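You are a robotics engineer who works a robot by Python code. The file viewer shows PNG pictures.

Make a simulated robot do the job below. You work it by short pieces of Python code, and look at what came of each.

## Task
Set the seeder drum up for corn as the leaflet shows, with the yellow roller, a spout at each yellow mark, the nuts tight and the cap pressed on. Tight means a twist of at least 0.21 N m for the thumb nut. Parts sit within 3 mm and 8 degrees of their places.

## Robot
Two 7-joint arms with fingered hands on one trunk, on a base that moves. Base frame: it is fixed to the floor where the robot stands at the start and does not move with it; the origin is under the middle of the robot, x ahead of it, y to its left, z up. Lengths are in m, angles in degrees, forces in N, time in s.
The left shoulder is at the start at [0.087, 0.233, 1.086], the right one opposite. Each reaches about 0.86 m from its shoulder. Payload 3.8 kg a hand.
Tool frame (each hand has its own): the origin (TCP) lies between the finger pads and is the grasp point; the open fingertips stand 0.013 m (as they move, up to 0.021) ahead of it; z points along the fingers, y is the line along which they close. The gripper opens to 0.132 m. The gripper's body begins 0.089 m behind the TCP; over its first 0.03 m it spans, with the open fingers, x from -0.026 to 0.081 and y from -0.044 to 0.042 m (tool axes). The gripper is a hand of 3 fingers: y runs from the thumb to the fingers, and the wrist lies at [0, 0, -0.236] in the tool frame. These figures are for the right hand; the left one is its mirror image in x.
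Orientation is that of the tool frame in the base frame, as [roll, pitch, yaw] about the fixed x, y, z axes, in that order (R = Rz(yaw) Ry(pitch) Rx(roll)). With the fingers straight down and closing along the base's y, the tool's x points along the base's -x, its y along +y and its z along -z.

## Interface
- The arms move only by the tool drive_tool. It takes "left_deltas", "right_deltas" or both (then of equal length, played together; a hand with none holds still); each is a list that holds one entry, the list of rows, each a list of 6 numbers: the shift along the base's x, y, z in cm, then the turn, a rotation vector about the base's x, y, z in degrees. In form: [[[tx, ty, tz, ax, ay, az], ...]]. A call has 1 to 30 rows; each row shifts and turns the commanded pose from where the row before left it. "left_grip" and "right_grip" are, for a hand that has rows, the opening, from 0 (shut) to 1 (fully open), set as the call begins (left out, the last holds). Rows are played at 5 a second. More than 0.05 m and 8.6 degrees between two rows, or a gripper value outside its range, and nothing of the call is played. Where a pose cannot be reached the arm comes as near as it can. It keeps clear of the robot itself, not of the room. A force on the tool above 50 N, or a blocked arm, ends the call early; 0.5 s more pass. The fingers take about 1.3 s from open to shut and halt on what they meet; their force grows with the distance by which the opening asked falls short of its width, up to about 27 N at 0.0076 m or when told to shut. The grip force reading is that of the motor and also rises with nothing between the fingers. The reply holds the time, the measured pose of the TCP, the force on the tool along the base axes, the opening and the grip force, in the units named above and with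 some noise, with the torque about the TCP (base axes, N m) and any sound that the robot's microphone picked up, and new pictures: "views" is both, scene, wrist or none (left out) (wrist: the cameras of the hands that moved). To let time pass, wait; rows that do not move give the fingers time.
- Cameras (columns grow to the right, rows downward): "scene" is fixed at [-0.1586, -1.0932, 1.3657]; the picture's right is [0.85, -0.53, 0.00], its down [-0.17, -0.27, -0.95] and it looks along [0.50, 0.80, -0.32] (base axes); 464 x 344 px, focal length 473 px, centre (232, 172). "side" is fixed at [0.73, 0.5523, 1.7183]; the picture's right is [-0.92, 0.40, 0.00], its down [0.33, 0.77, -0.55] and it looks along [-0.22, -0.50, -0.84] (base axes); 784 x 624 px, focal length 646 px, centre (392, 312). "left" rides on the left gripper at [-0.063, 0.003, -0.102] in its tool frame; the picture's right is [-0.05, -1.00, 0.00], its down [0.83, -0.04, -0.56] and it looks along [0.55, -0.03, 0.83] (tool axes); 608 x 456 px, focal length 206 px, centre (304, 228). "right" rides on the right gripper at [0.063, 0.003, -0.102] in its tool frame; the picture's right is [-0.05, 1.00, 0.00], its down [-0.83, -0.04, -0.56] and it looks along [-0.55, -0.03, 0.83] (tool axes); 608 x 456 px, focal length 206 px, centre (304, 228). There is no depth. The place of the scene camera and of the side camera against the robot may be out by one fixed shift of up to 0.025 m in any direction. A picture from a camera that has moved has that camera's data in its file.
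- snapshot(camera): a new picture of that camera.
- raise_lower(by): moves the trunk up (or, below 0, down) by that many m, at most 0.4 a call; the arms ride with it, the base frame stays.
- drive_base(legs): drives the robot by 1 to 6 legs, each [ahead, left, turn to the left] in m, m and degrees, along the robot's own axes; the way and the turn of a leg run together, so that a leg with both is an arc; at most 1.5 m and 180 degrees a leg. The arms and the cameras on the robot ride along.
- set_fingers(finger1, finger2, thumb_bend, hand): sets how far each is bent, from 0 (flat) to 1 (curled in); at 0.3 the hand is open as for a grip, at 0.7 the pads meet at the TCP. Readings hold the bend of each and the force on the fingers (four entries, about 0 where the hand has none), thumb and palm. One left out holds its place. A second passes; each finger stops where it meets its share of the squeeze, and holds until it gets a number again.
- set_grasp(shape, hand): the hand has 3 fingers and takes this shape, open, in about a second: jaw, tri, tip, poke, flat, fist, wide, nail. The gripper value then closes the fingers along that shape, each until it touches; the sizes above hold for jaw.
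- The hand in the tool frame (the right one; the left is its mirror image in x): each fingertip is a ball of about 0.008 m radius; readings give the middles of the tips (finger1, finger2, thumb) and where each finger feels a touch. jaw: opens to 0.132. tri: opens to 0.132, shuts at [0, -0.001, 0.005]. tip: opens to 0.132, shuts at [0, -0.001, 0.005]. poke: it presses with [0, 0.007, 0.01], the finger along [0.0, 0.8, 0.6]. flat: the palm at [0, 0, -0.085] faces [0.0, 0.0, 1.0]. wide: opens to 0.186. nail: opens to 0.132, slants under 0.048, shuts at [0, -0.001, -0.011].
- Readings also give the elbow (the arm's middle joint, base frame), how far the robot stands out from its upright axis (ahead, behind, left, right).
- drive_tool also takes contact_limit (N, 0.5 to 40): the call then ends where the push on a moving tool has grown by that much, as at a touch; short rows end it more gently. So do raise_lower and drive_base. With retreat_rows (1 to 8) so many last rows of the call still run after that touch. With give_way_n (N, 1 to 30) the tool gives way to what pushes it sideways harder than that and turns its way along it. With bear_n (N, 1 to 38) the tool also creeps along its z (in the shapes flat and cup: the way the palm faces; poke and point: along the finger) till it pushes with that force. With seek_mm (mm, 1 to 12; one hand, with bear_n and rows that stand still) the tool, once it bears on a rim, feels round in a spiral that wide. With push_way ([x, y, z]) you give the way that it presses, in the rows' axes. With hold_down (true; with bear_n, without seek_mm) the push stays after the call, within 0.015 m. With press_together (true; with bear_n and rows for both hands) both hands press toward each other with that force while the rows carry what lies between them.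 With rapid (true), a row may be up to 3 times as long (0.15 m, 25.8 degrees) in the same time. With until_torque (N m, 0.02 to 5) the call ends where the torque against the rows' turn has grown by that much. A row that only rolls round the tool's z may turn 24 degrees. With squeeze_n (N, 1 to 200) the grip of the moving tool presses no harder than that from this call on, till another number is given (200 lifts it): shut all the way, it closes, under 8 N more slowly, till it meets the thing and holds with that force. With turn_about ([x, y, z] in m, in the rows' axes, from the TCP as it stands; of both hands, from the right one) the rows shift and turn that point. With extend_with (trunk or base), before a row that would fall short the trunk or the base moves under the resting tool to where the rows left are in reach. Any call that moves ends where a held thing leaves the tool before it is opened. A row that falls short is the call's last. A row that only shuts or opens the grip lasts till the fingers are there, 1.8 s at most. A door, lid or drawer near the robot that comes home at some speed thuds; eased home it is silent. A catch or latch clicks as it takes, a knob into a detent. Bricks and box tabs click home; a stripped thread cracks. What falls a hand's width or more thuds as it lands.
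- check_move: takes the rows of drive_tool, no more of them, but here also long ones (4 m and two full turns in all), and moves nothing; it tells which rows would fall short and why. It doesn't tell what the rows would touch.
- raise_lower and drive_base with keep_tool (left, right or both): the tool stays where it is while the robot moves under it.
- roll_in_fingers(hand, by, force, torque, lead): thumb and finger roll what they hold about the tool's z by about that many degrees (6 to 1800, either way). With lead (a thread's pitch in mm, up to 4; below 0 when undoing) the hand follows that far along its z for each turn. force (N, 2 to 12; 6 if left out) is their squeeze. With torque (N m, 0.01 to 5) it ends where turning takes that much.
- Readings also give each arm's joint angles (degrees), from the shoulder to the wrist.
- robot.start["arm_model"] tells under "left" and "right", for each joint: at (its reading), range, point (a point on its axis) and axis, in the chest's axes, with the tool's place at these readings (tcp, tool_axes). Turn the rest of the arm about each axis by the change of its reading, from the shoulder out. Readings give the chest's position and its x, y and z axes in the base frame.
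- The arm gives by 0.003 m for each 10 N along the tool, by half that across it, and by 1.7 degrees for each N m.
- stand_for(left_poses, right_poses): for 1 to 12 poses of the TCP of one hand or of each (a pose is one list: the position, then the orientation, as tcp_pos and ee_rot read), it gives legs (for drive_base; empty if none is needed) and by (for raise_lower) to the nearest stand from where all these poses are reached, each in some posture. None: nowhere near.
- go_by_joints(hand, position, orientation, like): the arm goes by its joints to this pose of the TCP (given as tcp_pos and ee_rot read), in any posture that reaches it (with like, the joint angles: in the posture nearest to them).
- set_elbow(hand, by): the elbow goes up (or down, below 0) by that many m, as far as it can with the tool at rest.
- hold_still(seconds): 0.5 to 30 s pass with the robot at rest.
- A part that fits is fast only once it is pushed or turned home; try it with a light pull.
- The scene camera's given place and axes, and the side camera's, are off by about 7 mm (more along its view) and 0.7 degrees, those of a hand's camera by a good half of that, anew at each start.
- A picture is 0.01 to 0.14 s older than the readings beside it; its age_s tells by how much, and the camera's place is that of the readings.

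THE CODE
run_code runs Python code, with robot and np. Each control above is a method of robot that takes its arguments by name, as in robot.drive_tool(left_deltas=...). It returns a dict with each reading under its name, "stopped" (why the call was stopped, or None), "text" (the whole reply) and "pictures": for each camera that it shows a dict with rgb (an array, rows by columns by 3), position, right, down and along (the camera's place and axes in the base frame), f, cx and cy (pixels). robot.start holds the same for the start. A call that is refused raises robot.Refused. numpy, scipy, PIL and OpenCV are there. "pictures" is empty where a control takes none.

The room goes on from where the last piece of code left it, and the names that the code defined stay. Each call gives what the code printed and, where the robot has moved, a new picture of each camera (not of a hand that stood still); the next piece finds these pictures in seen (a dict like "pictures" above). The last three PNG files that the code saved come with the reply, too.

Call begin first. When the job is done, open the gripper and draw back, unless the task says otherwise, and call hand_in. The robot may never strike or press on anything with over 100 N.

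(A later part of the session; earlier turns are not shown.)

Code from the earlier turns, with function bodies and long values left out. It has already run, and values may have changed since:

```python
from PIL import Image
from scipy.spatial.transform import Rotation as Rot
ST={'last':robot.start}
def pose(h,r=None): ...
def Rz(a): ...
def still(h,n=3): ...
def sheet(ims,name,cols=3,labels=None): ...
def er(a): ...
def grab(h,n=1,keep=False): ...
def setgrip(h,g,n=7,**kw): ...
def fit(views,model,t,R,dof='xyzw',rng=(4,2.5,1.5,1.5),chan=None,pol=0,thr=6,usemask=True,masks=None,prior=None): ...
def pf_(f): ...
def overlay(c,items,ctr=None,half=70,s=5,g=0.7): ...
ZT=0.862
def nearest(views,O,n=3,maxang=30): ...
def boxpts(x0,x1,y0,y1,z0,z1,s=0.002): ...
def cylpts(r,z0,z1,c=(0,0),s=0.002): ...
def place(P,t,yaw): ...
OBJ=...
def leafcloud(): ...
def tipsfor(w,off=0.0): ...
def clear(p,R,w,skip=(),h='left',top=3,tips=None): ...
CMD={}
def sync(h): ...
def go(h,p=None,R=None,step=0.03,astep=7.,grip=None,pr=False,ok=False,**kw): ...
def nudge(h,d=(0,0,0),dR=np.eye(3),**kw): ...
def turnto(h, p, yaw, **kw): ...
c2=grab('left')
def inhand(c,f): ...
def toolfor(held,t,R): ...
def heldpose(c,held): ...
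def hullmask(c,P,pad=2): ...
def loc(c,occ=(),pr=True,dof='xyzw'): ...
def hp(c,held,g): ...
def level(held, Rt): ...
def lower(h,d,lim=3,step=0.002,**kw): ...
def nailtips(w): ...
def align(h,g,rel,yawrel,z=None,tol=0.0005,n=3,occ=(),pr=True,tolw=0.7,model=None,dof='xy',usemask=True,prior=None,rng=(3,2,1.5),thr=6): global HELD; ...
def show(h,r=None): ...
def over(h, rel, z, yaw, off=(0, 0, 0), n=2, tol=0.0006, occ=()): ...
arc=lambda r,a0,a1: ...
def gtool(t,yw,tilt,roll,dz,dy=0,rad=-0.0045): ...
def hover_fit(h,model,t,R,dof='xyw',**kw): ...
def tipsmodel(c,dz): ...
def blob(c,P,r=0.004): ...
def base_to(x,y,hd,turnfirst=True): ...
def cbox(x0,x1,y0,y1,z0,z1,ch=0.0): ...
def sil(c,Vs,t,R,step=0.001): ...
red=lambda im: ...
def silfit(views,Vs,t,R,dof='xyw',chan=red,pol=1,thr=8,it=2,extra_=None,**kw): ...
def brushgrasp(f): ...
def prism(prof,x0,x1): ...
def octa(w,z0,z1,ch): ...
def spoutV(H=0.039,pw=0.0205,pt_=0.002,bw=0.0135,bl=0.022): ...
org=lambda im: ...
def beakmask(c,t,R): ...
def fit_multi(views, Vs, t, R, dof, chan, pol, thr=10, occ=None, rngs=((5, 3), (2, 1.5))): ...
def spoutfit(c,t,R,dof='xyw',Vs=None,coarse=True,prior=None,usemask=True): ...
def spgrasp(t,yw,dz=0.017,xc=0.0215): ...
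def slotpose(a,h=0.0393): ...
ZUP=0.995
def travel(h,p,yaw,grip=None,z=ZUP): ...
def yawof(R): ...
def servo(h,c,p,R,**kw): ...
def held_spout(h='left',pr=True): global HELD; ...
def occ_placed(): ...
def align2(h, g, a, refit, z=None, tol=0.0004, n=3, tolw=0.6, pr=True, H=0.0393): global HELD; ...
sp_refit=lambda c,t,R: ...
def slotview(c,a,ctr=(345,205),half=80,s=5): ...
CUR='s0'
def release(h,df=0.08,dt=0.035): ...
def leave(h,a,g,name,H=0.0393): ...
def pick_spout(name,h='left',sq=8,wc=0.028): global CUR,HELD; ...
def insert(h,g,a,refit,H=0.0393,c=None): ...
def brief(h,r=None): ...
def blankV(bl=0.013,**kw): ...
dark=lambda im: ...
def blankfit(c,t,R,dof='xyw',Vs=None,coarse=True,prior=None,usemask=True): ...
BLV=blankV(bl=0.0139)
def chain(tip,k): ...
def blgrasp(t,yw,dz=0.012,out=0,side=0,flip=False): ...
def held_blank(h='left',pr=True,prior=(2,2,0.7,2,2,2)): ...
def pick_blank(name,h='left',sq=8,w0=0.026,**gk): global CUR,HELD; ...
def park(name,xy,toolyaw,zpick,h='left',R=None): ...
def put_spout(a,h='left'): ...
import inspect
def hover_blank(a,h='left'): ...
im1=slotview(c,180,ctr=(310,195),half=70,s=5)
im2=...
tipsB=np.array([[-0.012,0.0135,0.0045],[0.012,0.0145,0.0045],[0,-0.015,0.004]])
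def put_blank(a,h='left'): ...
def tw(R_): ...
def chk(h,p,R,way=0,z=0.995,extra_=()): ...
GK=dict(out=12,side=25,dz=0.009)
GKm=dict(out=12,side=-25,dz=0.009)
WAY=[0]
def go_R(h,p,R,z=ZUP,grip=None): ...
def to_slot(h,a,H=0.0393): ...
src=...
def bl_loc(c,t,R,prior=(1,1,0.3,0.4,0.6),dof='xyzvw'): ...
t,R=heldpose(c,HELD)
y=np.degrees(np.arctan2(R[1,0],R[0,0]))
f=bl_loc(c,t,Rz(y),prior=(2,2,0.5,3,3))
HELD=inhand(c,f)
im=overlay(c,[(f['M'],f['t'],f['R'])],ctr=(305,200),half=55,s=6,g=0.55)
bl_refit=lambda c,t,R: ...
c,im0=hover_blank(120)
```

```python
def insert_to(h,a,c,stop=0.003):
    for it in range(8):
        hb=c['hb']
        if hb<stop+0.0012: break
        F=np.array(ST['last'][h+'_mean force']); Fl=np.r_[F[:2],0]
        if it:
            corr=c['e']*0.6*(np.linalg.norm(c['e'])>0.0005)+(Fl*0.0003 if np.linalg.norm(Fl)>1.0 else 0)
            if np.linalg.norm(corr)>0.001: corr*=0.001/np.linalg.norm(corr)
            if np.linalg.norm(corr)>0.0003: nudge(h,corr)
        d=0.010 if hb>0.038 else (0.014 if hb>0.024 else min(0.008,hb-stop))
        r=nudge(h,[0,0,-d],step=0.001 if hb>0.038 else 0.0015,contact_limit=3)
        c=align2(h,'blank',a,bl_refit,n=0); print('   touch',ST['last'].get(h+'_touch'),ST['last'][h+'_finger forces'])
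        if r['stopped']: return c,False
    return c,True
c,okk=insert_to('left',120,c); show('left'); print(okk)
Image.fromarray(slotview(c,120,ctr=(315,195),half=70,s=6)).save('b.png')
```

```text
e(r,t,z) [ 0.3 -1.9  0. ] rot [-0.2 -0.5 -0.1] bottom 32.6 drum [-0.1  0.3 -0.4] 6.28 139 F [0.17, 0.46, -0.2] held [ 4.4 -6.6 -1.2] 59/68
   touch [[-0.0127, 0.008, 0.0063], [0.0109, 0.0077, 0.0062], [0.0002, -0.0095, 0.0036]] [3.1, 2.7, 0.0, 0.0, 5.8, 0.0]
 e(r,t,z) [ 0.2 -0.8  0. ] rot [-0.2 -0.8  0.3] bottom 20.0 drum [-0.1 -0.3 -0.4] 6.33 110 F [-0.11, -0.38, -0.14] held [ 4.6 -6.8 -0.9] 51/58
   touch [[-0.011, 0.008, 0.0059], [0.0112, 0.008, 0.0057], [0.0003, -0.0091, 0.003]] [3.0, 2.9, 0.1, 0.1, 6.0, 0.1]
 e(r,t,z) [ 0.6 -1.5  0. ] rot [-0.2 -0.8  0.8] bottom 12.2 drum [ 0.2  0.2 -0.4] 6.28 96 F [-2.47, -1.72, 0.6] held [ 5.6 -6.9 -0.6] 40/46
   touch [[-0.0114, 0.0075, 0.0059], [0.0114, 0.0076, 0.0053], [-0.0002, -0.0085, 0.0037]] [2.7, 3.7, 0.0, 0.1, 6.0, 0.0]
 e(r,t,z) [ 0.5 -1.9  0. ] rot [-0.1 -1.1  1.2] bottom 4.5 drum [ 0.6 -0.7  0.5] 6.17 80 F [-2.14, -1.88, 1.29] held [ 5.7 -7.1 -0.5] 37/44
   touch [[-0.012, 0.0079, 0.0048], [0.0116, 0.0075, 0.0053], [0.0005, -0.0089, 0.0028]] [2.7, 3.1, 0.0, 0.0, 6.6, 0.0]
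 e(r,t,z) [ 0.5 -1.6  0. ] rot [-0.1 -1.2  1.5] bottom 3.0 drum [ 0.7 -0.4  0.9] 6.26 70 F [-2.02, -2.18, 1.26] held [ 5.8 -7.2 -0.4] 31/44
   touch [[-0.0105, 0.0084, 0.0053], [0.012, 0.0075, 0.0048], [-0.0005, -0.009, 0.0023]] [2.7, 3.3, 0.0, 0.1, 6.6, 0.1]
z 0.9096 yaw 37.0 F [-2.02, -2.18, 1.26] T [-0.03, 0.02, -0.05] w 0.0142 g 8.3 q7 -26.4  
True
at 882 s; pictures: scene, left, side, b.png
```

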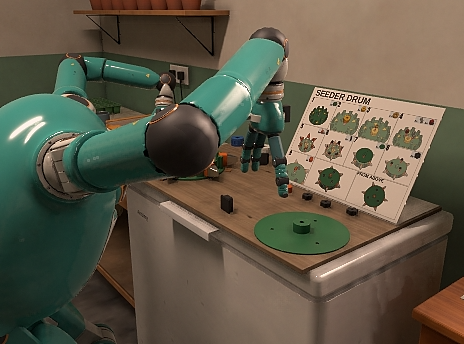

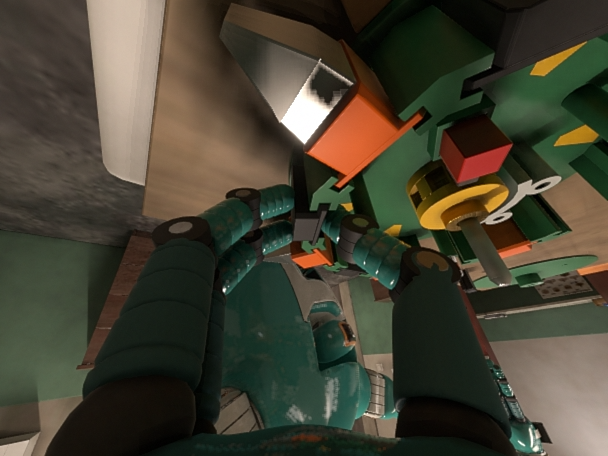

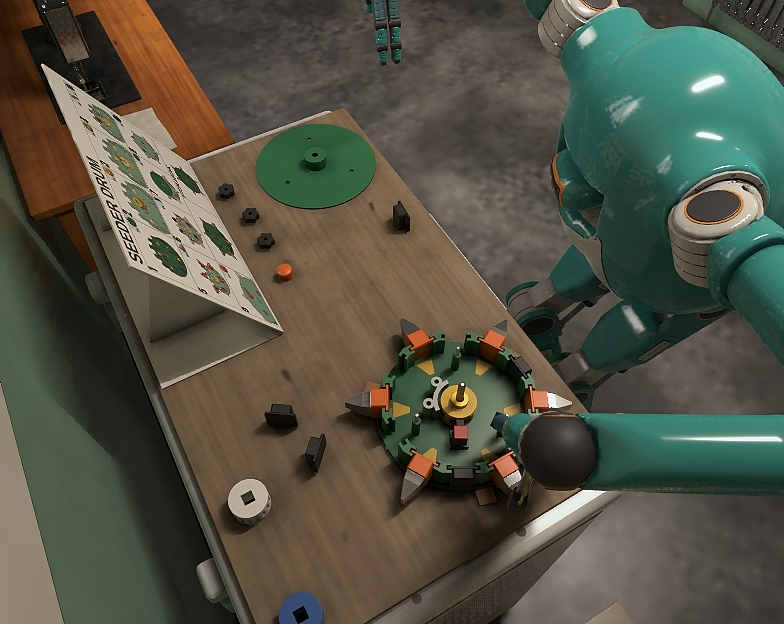

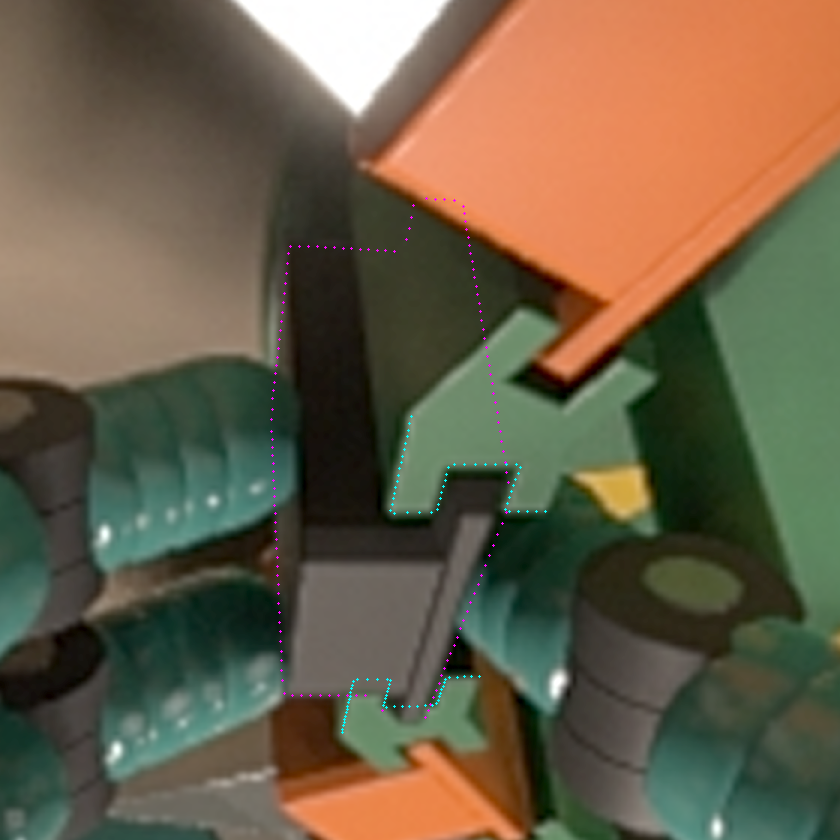

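```python
h='left'
F=np.array(ST['last'][h+'_mean force']); nudge(h,np.r_[F[:2],0]*0.0003); still(h,1); show(h)
r=lower(h,0.003,3,0.001); still(h,1); show(h); print(ST['last'].get(h+'_touch'))
setgrip(h,0.021/0.132,5); show(h); print(ST['last'][h+'_fingertips'],ST['last'][h+'_finger forces'],ST['last'].get(h+'_touch'))
im=leave(h,120,'blank',CUR); Image.fromarray(im).save('b.png')
```

```text
z 0.9082 yaw 37.1 F [-0.77, -0.99, 0.33] T [-0.01, 0.02, -0.04] w 0.0142 g 8.5 q7 -26.3  
z 0.9053 yaw 37.1 F [0.27, -0.43, -0.23] T [0.05, 0.0, -0.01] w 0.0146 g 7.4 q7 -26.4  
[[-0.011, 0.0078, 0.0048], [0.0126, 0.0079, 0.005], [0.0004, -0.0083, 0.0036]]
z 0.9054 yaw 37.1 F [0.12, -0.06, 0.02] T [-0.01, 0.02, -0.02] w 0.0201 g 0.0 q7 -26.4  
[[-0.0121, 0.0188, 0.0061], [0.0119, 0.0181, 0.0057], [0.0004, -0.0179, 0.0049]] [0.0, 0.1, 0.0, 0.1, 0.0, 0.1] None
 drum d [ 0.1 -0.1  0.1] yaw 6.19 n 150 / 164 sd [0.08 0.24 0.22 0.05]
 seated d(r,t,z) [-0.6  6.5 -6.9] t [0.4149 0.3008 0.9025] yaw 126.77 tilt [0. 0.] n 67/79 rms 0.27 sd [0.84 0.85 1.08 0.44]
at 890 s; pictures: scene, left, side, b.png
```

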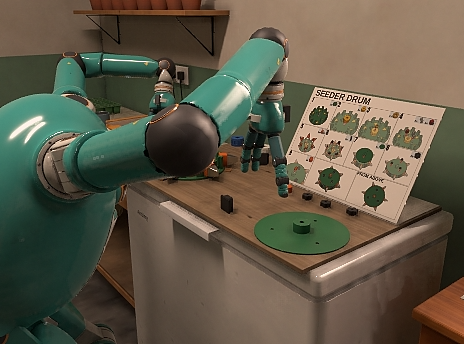

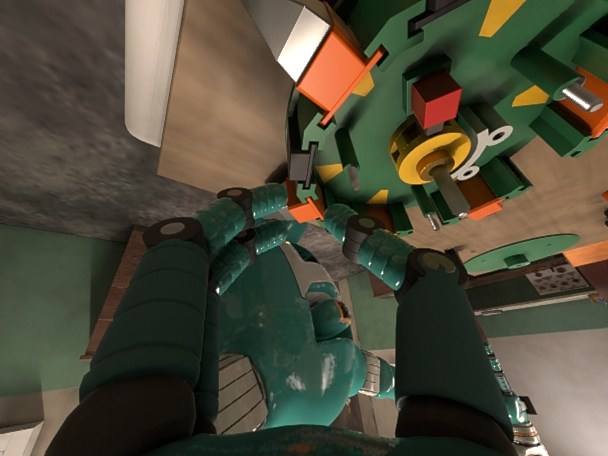

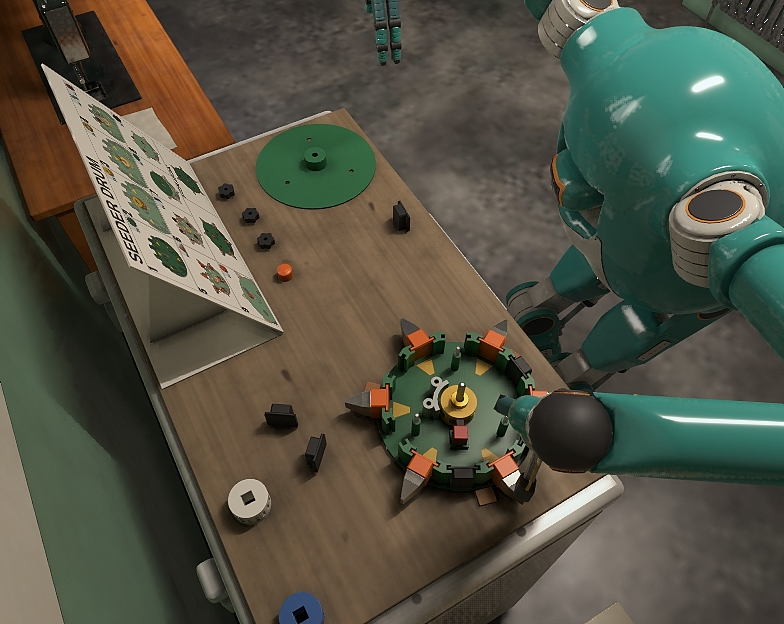

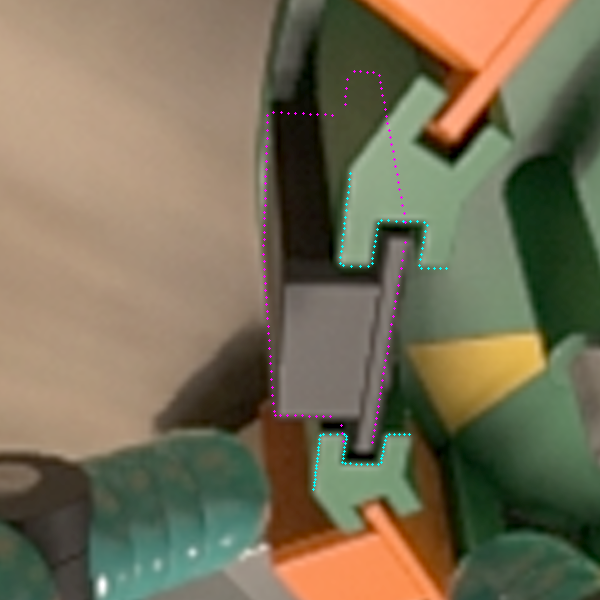

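```python
def insert_f(h,a,c,stop=0.0005):
    z0=pose(h)[0][2]-c['hb']
    for it in range(9):
        hb=pose(h)[0][2]-z0
        if hb<stop+0.001: break
        F=np.array(ST['last'][h+'_mean force']); Fl=np.r_[F[:2],0]
        if it and np.linalg.norm(Fl)>1.0: nudge(h,Fl*min(0.0003,0.001/np.linalg.norm(Fl)))
        d=0.010 if hb>0.038 else (0.013 if hb>0.018 else hb-stop+0.0005)
        r=nudge(h,[0,0,-d],step=0.001 if hb>0.038 else 0.0015,contact_limit=3); still(h,1)
        hb=pose(h)[0][2]-z0; print('  hb %.1f'%(hb*1000),ST['last'][h+'_mean force'],ST['last'][h+'_finger forces'])
        if r['stopped']: return hb
    return hb
def put_blank2(a,h='left',w=0.021):
    c,im0=hover_blank(a,h)
    assert np.linalg.norm(c['e'][:2])<0.0012
    hb=insert_f(h,a,c); show(h)
    c=align2(h,'blank',a,bl_refit,n=0); im1=slotview(c,a,ctr=(310,195),half=70,s=5)
    if hb<0.006:
        setgrip(h,w/0.132,5); show(h); print(ST['last'][h+'_fingertips'],ST['last'][h+'_finger forces'])
        im1=leave(h,a,'blank',CUR)
    sheet([im0,im1],'b.png',2); return hb
WAY[0]=1
c,f=pick_blank('b3',**GK)
```

```text
clear [(28.5, 'b1', 'f2.1'), (38.2, 's2', 'cam'), (44.6, 'drum', 'cam')]
 hover t [0.7087 0.1488 0.9013] yaw -118.58 tilt [0. 0.] n 85/118 rms 0.32 sd [0.21 0.1  0.31] [0.2 1.1 0. ] [112.9, 70.2, -76.5, 90.5, -103.8, 75.4, 125.2]
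 near t [0.7102 0.1484 0.9013] yaw -119.73 tilt [0. 0.] n 98/114 rms 0.37 sd [0.13 0.09 0.32] [  1.    0.2 -21.3]
 at t [0.7091 0.1479 0.9013] yaw -118.87 tilt [0. 0.] n 120/128 rms 0.32 sd [0.12 0.07 0.22] [0.3 0.5 1.1]
 6dof on table t [0.7104 0.1478 0.9009] yaw -119.07 tilt [ 2.5 -0.2] n 116/125 rms 0.21 sd [0.43 0.12 0.24 0.33 0.96 0.22]
z 0.8954 yaw 150.5 F [0.11, 0.18, 0.1] T [-0.01, -0.02, -0.01] w 0.0135 g 7.6 q7 124.1  
[[-0.0107, 0.0086, 0.0055], [0.012, 0.0081, 0.0055], [-0.0003, -0.0086, 0.0036]] [[-0.0124, 0.0145, 0.0055], [0.0119, 0.015, 0.0049], [0.0007, -0.0146, 0.0045]] [4.2, 3.2, 0.0, 0.0, 7.4, 0.1]
 held t [0.7094 0.1458 0.9021] yaw -119.65 tilt [ 0.1 -5.1] n 76/84 rms 0.25 sd [0.66 0.2  0.25 0.48 1.49 0.38] [ 0.0057 -0.0071 -0.0036] [4.2, 3.2, 0.1, 0.1, 7.3, 0.1]
z 0.9428 yaw 150.6 F [-0.6, -0.5, 0.2] T [0.02, 0.05, -0.01] w 0.0135 g 8.1 q7 121.3  
 held t [0.7103 0.1468 0.9505] yaw -119.43 tilt [ 0.4 -5. ] n 77/85 rms 0.24 sd [0.66 0.18 0.25 0.46 1.54 0.38] [ 0.0059 -0.0072 -0.0034] [4.1, 3.7, 0.0, 0.0, 7.7, 0.1]
at 905 s; pictures: scene, left, side, a.png
```

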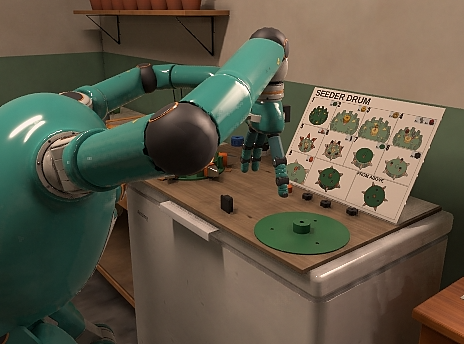

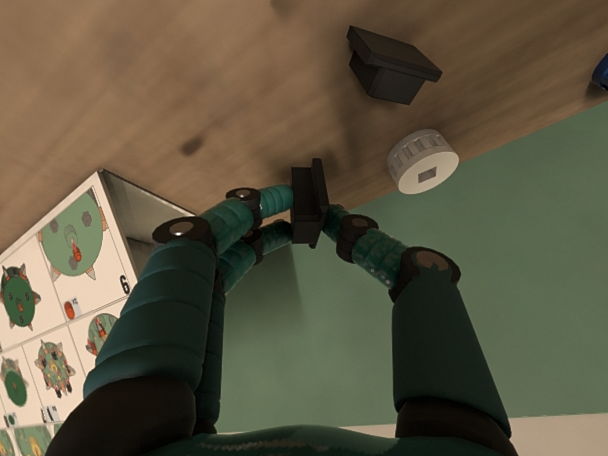

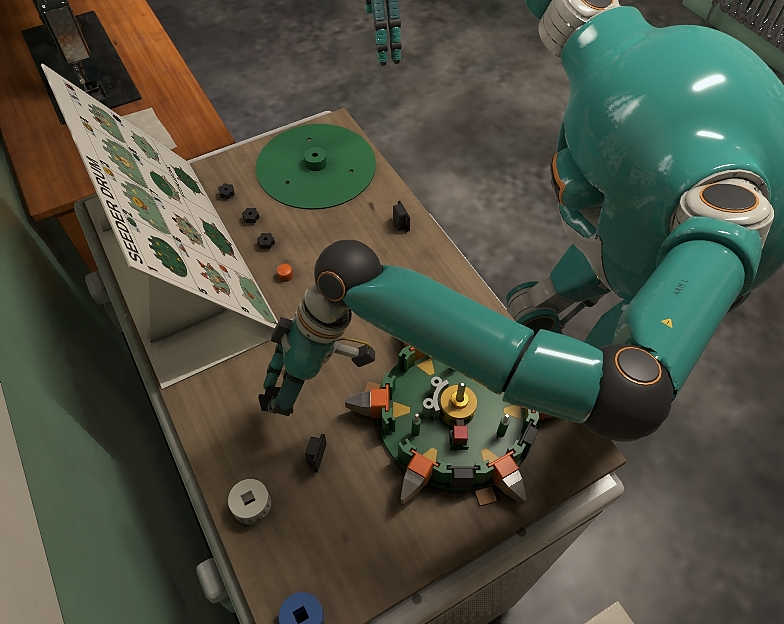

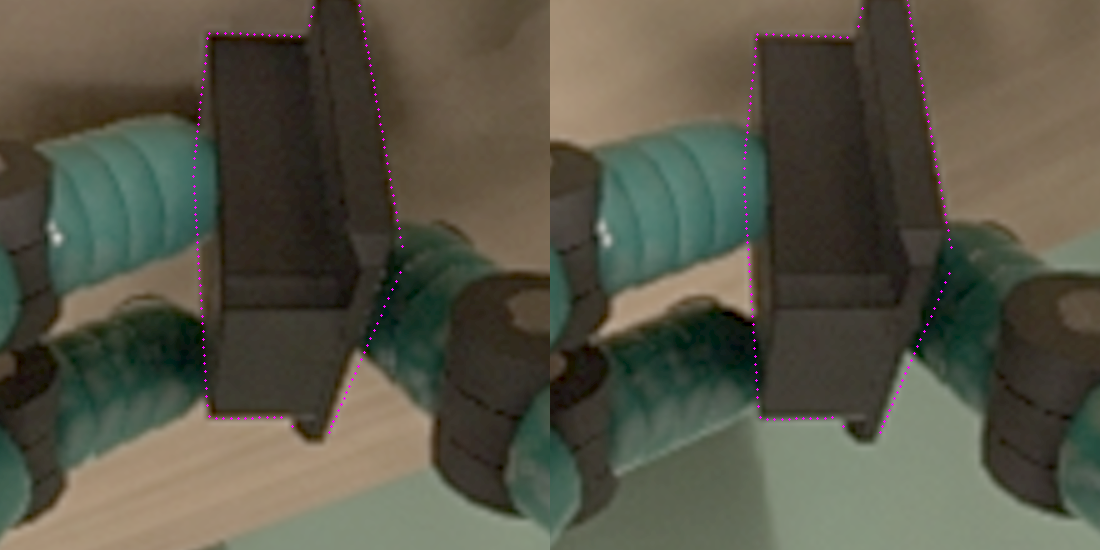

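```python
WAY[0]=-1
print(put_blank2(0))
```

```text
clear [(1.4, 'drum', 'f2.0'), (14.9, 's2', 'f2.0'), (21.8, 's0', 'f1.0')]
 q [145.9, 59.9, -128.0, 79.0, -63.4, 96.5, -127.5]
 e(r,t,z) [ 0.6  0.5 -3.3] rot [ 0.1  0.1 -0.4] bottom 46.8 drum [ 0.9 -0.3  0.3] 6.24 97 F [0.29, -0.19, -0.46] held [ 6.1 -7.8 -2.9] 67/81
 e(r,t,z) [ 0.4 -0.9  1.4] rot [ 0.1 -0.8 -0.6] bottom 42.1 drum [-0.  -1.1  0.7] 6.24 109 F [-0.24, 0.09, -0.14] held [ 6.  -7.5 -2.5] 64/85
 e(r,t,z) [-0.7 -1.  -1. ] rot [ 0.  -0.5  0.7] bottom 44.5 drum [-0.1 -0.4  0.5] 6.36 100 F [-0.29, 0.05, -0.26] held [ 6.3 -7.3 -2.3] 69/86
 e(r,t,z) [ 0.3 -0.3  0.7] rot [ 0.  -0.  -0.8] bottom 42.8 drum [ 0.4 -0.4  0.4] 6.17 104 F [-0.12, 0.22, -0.71] held [ 6.3 -7.3 -2.2] 69/86
 e(r,t,z) [0.6 0.4 0. ] rot [-0.1 -0.4 -0.1] bottom 43.5 drum [0.2 0.4 0.4] 6.19 100 F [-0.02, 0.13, 0.02] held [ 6.2 -7.3 -2.3] 71/86
 [left] [0.5815, 0.2335, 0.9399] z 0.9399 yaw -81.9 F [0.4, 0.5, -0.5] T [0.01, -0.03, -0.01] w 0.0126 g 8.0 q7 -125.9 stopped in row 11 (left hand): the force on the tool changed by as much as was asked; the commanded pose now l 
  hb 35.8 [0.01, 0.36, 0.35] [3.4, 3.5, 0.1, 0.0, 6.7, 0.0]
z 0.9397 yaw -82.0 F [0.01, 0.36, 0.35] T [0.03, 0.0, 0.0] w 0.0126 g 7.8 q7 -125.9  
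 e(r,t,z) [ 1.2 -1.   0. ] rot [-0.2 -0.7  0.1] bottom 35.5 drum [1.  0.1 0.3] 6.18 90 F [-0.12, 1.46, 0.4] held [ 7.3 -7.2 -1.6] 69/78
0.03577650670330934
at 923 s; pictures: scene, left, side, b.png
```

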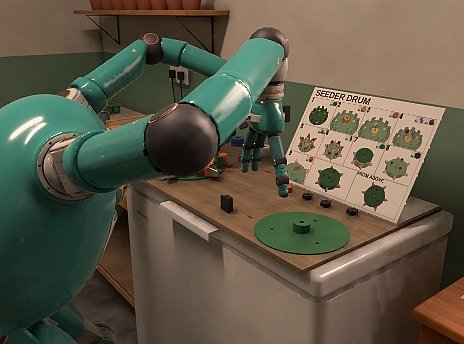

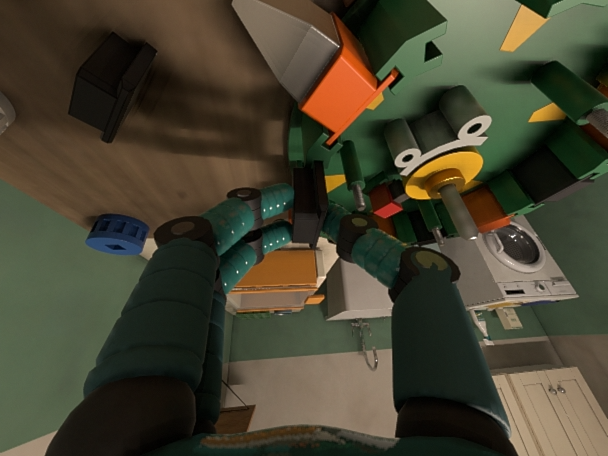

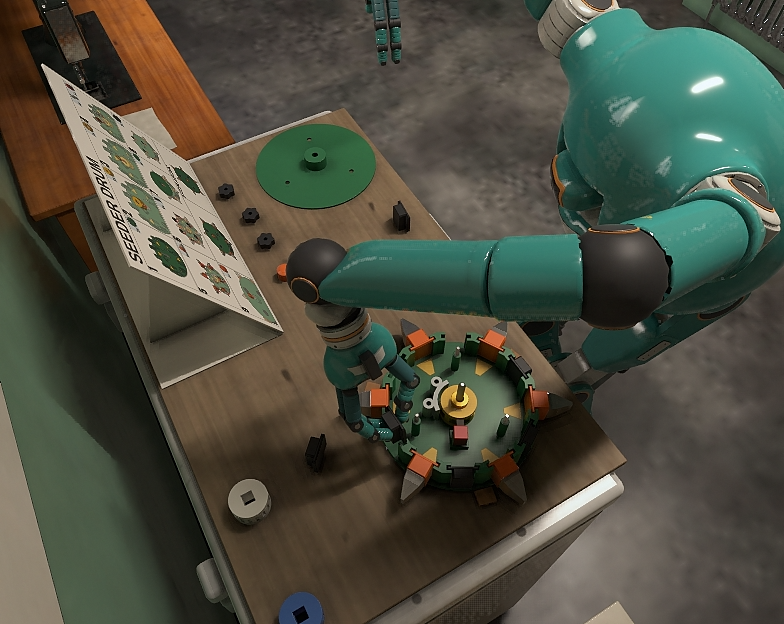

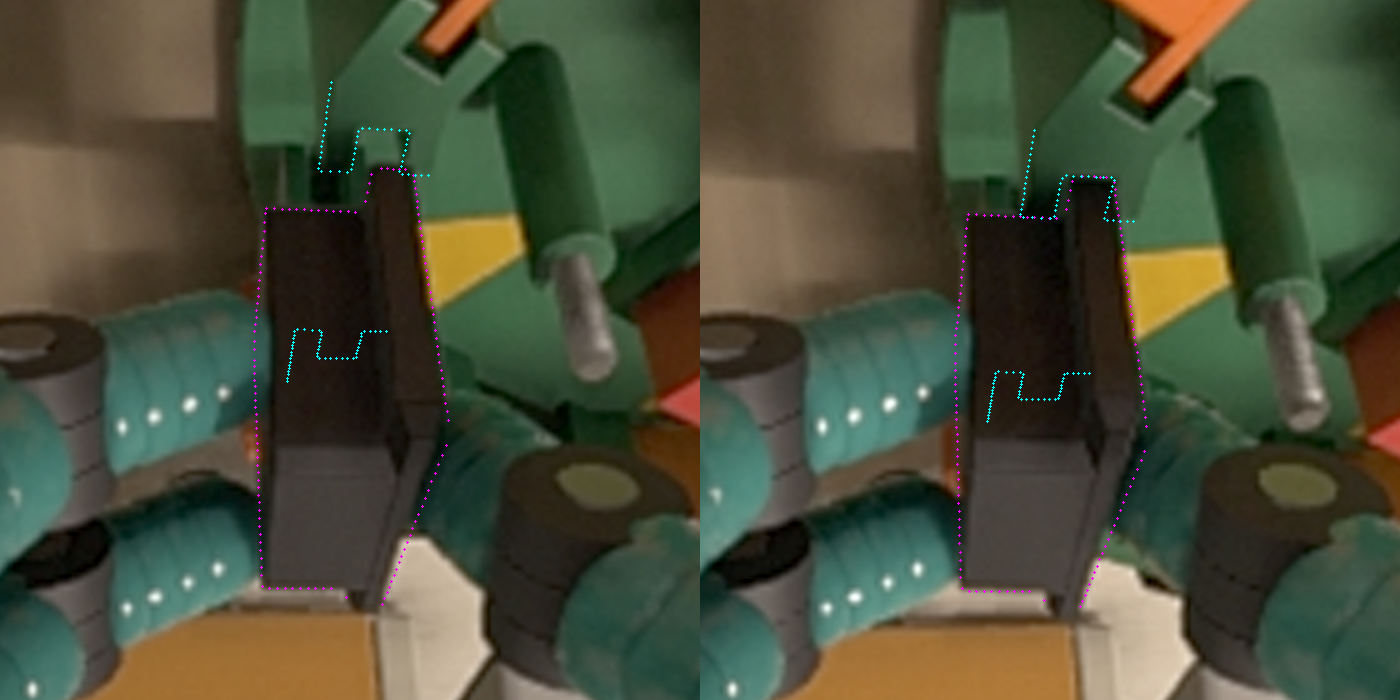

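```python
h='left'; a=0
nudge(h,er(96.3)*0.0006); still(h,1); show(h)
hb=insert_f(h,a,c); show(h)
c2=align2(h,'blank',a,bl_refit,n=0); im1=slotview(c2,a,ctr=(310,195),half=70,s=5); im2=im1
if hb<0.006:
    setgrip(h,0.021/0.132,5); show(h); print(ST['last'][h+'_fingertips'],ST['last'][h+'_finger forces'])
    im2=leave(h,a,'blank',CUR)
sheet([im1,im2],'b.png',2)
```

```text
z 0.9395 yaw -82.0 F [-0.25, 0.38, -0.33] T [0.02, -0.01, -0.01] w 0.0126 g 7.8 q7 -125.9  
Traceback (most recent call last):
  File "code121", line 3, in <module>
    hb=insert_f(h,a,c); show(h)
  File "code119", line 2, in insert_f
    z0=pose(h)[0][2]-c['hb']
                     ~^^^^^^
KeyError: 'hb'
at 924 s; pictures: scene, side
```

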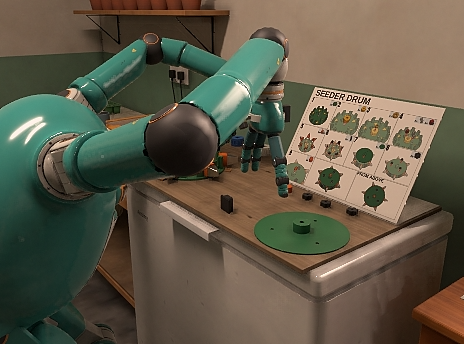

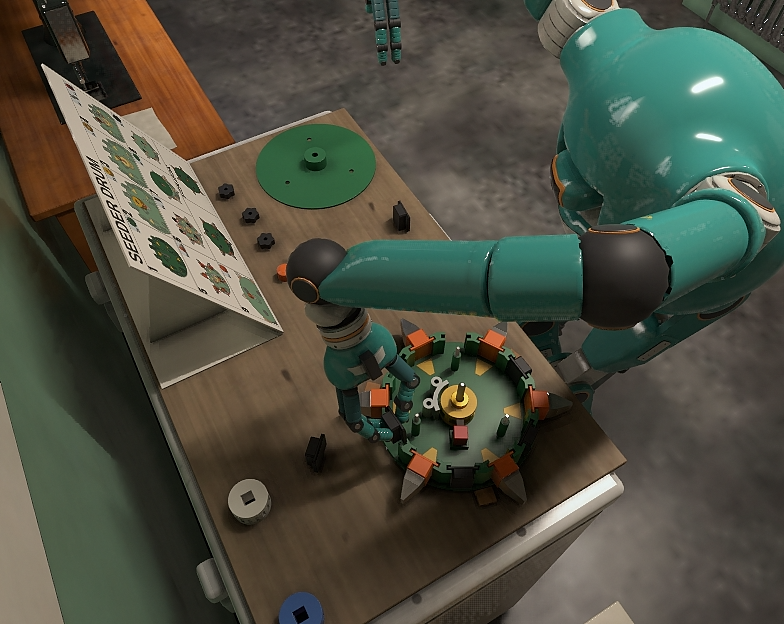

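```python
c=align2(h,'blank',a,bl_refit,n=0)
hb=insert_f(h,a,c); show(h)
c2=align2(h,'blank',a,bl_refit,n=0); im1=slotview(c2,a,ctr=(310,195),half=70,s=5); im2=im1
if hb<0.006:
    setgrip(h,0.021/0.132,5); show(h); print(ST['last'][h+'_fingertips'],ST['last'][h+'_finger forces'])
    im2=leave(h,a,'blank',CUR)
sheet([im1,im2],'b.png',2)
```

```text
e(r,t,z) [ 1.3 -1.3  0. ] rot [-0.2 -0.8  0. ] bottom 35.2 drum [1.  0.  0.3] 6.2 90 F [-0.3, 0.45, 0.0] held [ 7.3 -7.2 -1.3] 67/79
  hb 23.9 [0.26, 0.68, -0.08] [3.6, 3.3, 0.0, 0.1, 6.7, 0.0]
 [left] [0.5808, 0.2355, 0.9229] z 0.9229 yaw -81.9 F [0.1, 1.4, -1.7] T [-0.02, -0.01, -0.02] w 0.0136 g 7.8 q7 -124.1 stopped in row 5 (left hand): the force on the tool changed by as much as was asked; the commanded pose now li 
  hb 18.9 [0.4, 0.83, -1.1] [4.0, 3.4, 0.1, 0.0, 6.8, 0.0]
z 0.9232 yaw -81.9 F [0.4, 0.83, -1.1] T [-0.01, -0.01, -0.01] w 0.0136 g 8.3 q7 -124.1  
 e(r,t,z) [ 1.4 -2.1  0. ] rot [-0.  -0.6  1. ] bottom 19.0 drum [-0.7  0.3  0.1] 6.31 72 F [1.24, 1.78, -0.23] held [ 7.1 -7.5 -1.5] 51/63
at 930 s; pictures: scene, left, side, b.png
```

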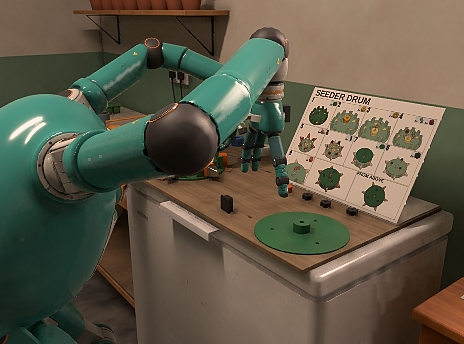

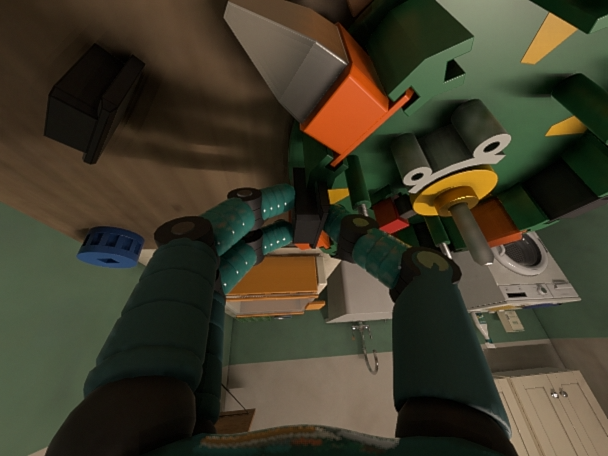

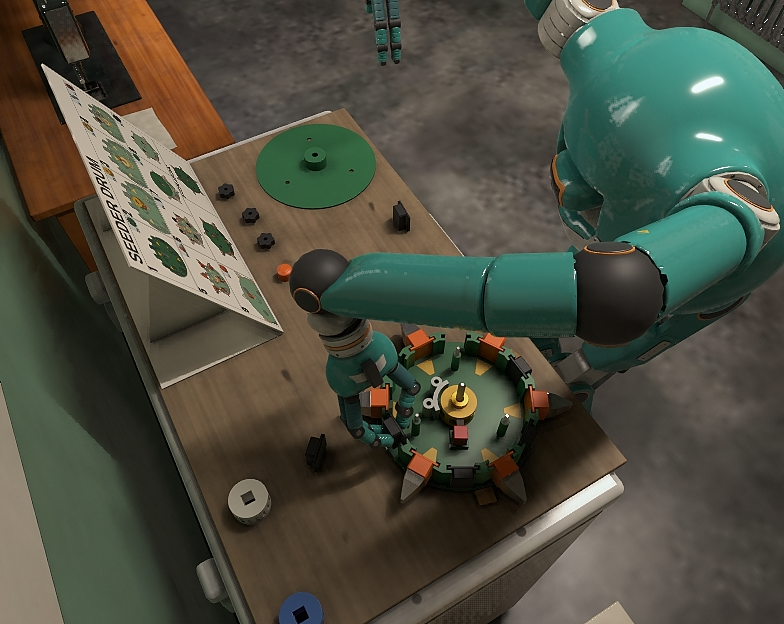

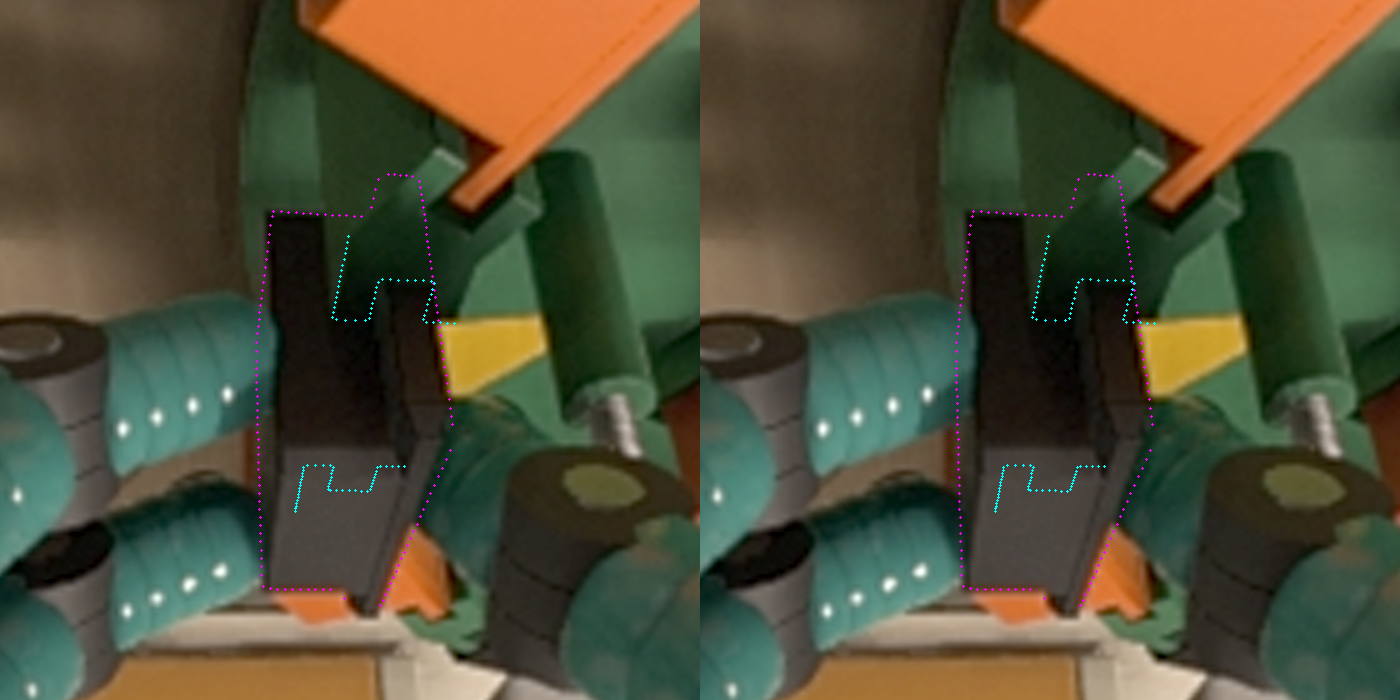

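```python
def insert_f(h,a,c,stop=0.0005,lim=4.5):
    z0=pose(h)[0][2]-c['hb']
    for it in range(9):
        hb=pose(h)[0][2]-z0
        if hb<stop+0.001: break
        F=np.array(ST['last'][h+'_mean force']); Fl=np.r_[F[:2],0]
        if hb<0.038 and np.linalg.norm(Fl)>0.9: nudge(h,Fl*min(0.0004,0.001/np.linalg.norm(Fl)))
        d=0.010 if hb>0.038 else (0.010 if hb>0.014 else hb-stop+0.0005)
        r=nudge(h,[0,0,-d],step=0.001 if hb>0.038 else 0.0015,contact_limit=3.5 if hb>0.038 else lim); still(h,1)
        hb=pose(h)[0][2]-z0; print('  hb %.1f'%(hb*1000),ST['last'][h+'_mean force'],ST['last'][h+'_finger forces'])
        if r['stopped']: return hb
    return hb
hb=insert_f(h,a,c2); show(h)
c2=align2(h,'blank',a,bl_refit,n=0); im1=slotview(c2,a,ctr=(310,195),half=70,s=5); im2=im1
if hb<0.006:
    setgrip(h,0.021/0.132,5); show(h); print(ST['last'][h+'_fingertips'],ST['last'][h+'_finger forces'])
    im2=leave(h,a,'blank',CUR)
sheet([im1,im2],'b.png',2)
```

```text
hb 10.7 [0.86, 2.73, 1.21] [4.5, 3.5, 0.0, 0.0, 6.9, 0.0]
  hb -1.5 [-0.72, 0.73, 0.63] [4.2, 2.8, 0.0, 0.0, 7.6, 0.0]
z 0.9025 yaw -81.9 F [-0.72, 0.73, 0.63] T [0.0, -0.02, 0.0] w 0.0136 g 8.0 q7 -123.4  
 e(r,t,z) [ 2.  -2.7  0. ] rot [-0.  -0.9  1. ] bottom -1.5 drum [ 0.6 -1.   0.3] 6.15 53 F [-0.34, 0.13, 0.04] held [ 6.1 -7.9 -1.9] 30/39
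z 0.9024 yaw -81.9 F [-0.1, 0.12, 0.3] T [-0.03, 0.02, -0.01] w 0.0194 g 0.1 q7 -123.4  
[[-0.0117, 0.018, 0.0054], [0.0116, 0.0179, 0.0057], [0.0, -0.0189, 0.0034]] [0.0, 0.0, 0.1, 0.0, 0.0, 0.0]
 drum d [-0.6 -0.2  0.3] yaw 6.25 n 136 / 153 sd [0.17 0.15 0.2  0.06]
 seated d(r,t,z) [-2.6  6.7 -6.2] t [0.5711 0.2429 0.9034] yaw 11.09 tilt [0. 0.] n 50/64 rms 0.34 sd [0.4  1.51 1.39 0.56]
at 941 s; pictures: scene, left, side, b.png
```

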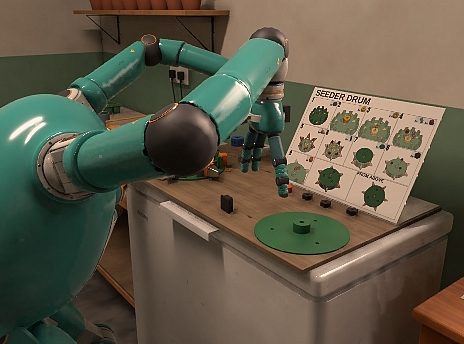

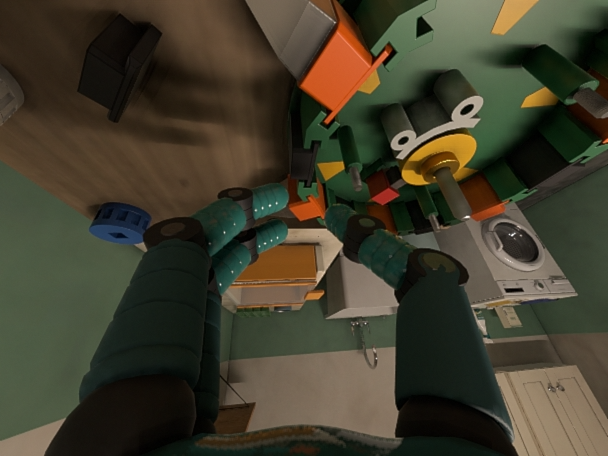

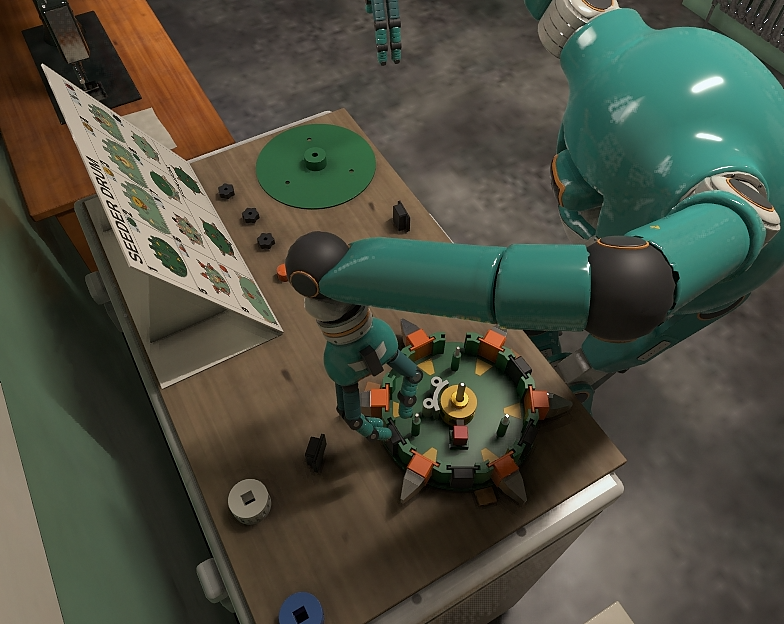

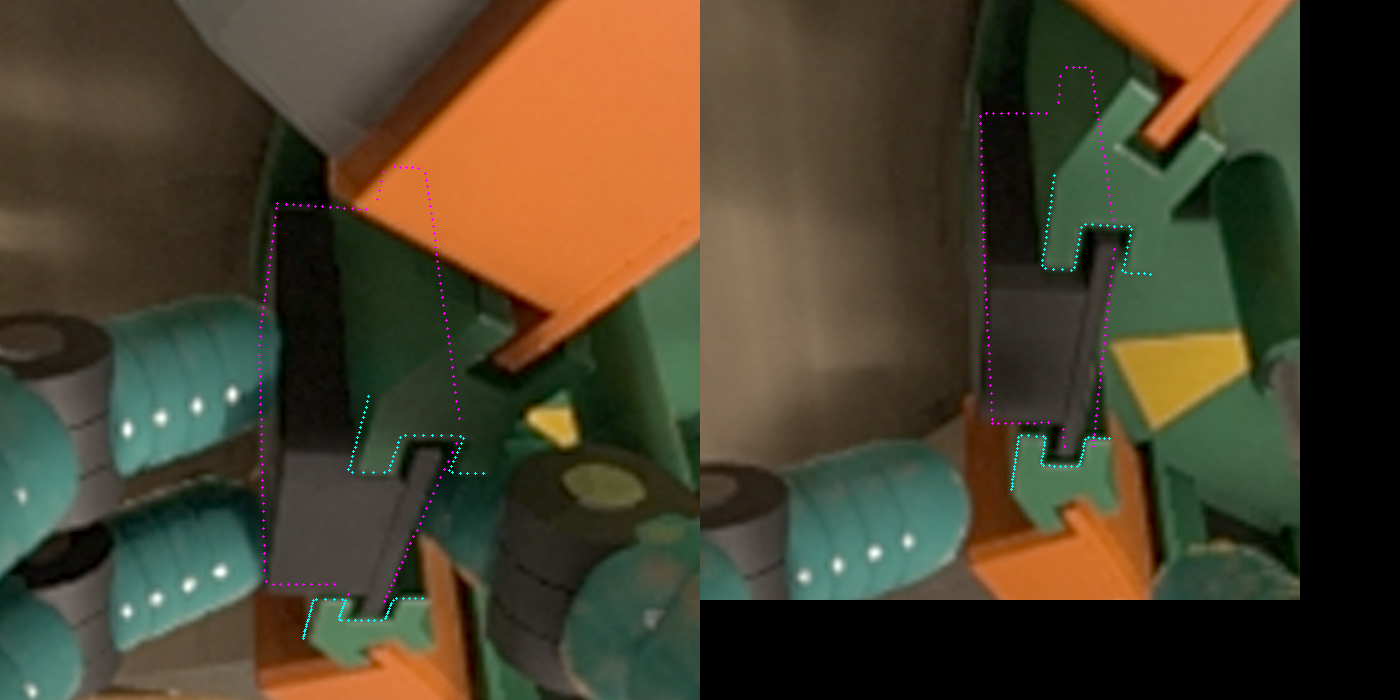

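```python
g,t,yw=OBJ['b2']; p,R=blgrasp(np.r_[t[:2],ZT+0.0393],yw,**GKm); t_=chk('left',p,R); print(t_); assert 'every row' in t_
c,f=pick_blank('b2',**GKm)
```

```text
every row is in reach
left fingertips at the last pose, as now bent (base frame): [[0.429, -0.14, 0.892], [0.429, -0.118, 0.882], [0.393, -0.125, 0.895]]
 clear [(79.1, 'cover', 'f0.0'), (139.1, 'cap', 'f1.1'), (143.5, 's1', 'palm')]
 hover t [ 0.404  -0.1274  0.9013] yaw -0.37 tilt [0. 0.] n 77/77 rms 0.18 sd [0.07 0.11 0.33] [ 0.5 -1.2  0. ] [140.3, 52.2, -102.2, 105.8, -47.6, 49.6, -106.9]
 near t [ 0.4031 -0.1266  0.9013] yaw -0.73 tilt [0. 0.] n 90/90 rms 0.17 sd [0.06 0.08 0.27] [  0.1  -0.8 -19.4]
 at t [ 0.4026 -0.1269  0.9013] yaw -0.45 tilt [0. 0.] n 114/116 rms 0.17 sd [0.05 0.07 0.21] [ 0.8 -0.3  0.8]
 6dof on table t [ 0.4026 -0.1269  0.9012] yaw -0.46 tilt [-0.1 -0. ] n 115/117 rms 0.18 sd [0.12 0.09 0.35 0.4  0.2  0.21]
z 0.8954 yaw -90.5 F [0.06, 0.01, 0.04] T [0.02, -0.01, 0.0] w 0.0143 g 8.3 q7 -105.5  
[[-0.0115, 0.0078, 0.0053], [0.0104, 0.0079, 0.0056], [-0.0007, -0.0091, 0.0037]] [[-0.0122, 0.0142, 0.0055], [0.0119, 0.0138, 0.0053], [-0.0006, -0.016, 0.0037]] [3.3, 3.7, 0.0, 0.1, 6.8, 0.0]
 held t [ 0.4031 -0.1261  0.902 ] yaw -2.13 tilt [4.3 0.2] n 72/73 rms 0.15 sd [0.13 0.1  0.37 0.51 0.27 0.23] [-0.004  -0.0072 -0.0041] [3.4, 3.6, 0.0, 0.0, 6.9, 0.0]
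z 0.9461 yaw -90.4 F [-0.4, -0.7, 0.7] T [0.0, 0.02, 0.01] w 0.0143 g 8.3 q7 -106.0  
 held t [ 0.4041 -0.1269  0.9525] yaw -2.20 tilt [4.7 0.6] n 73/73 rms 0.15 sd [0.12 0.1  0.36 0.5  0.27 0.23] [-0.004  -0.0071 -0.0042] [3.4, 3.6, 0.0, 0.0, 6.8, 0.0]
at 955 s; pictures: scene, left, side, a.png
```

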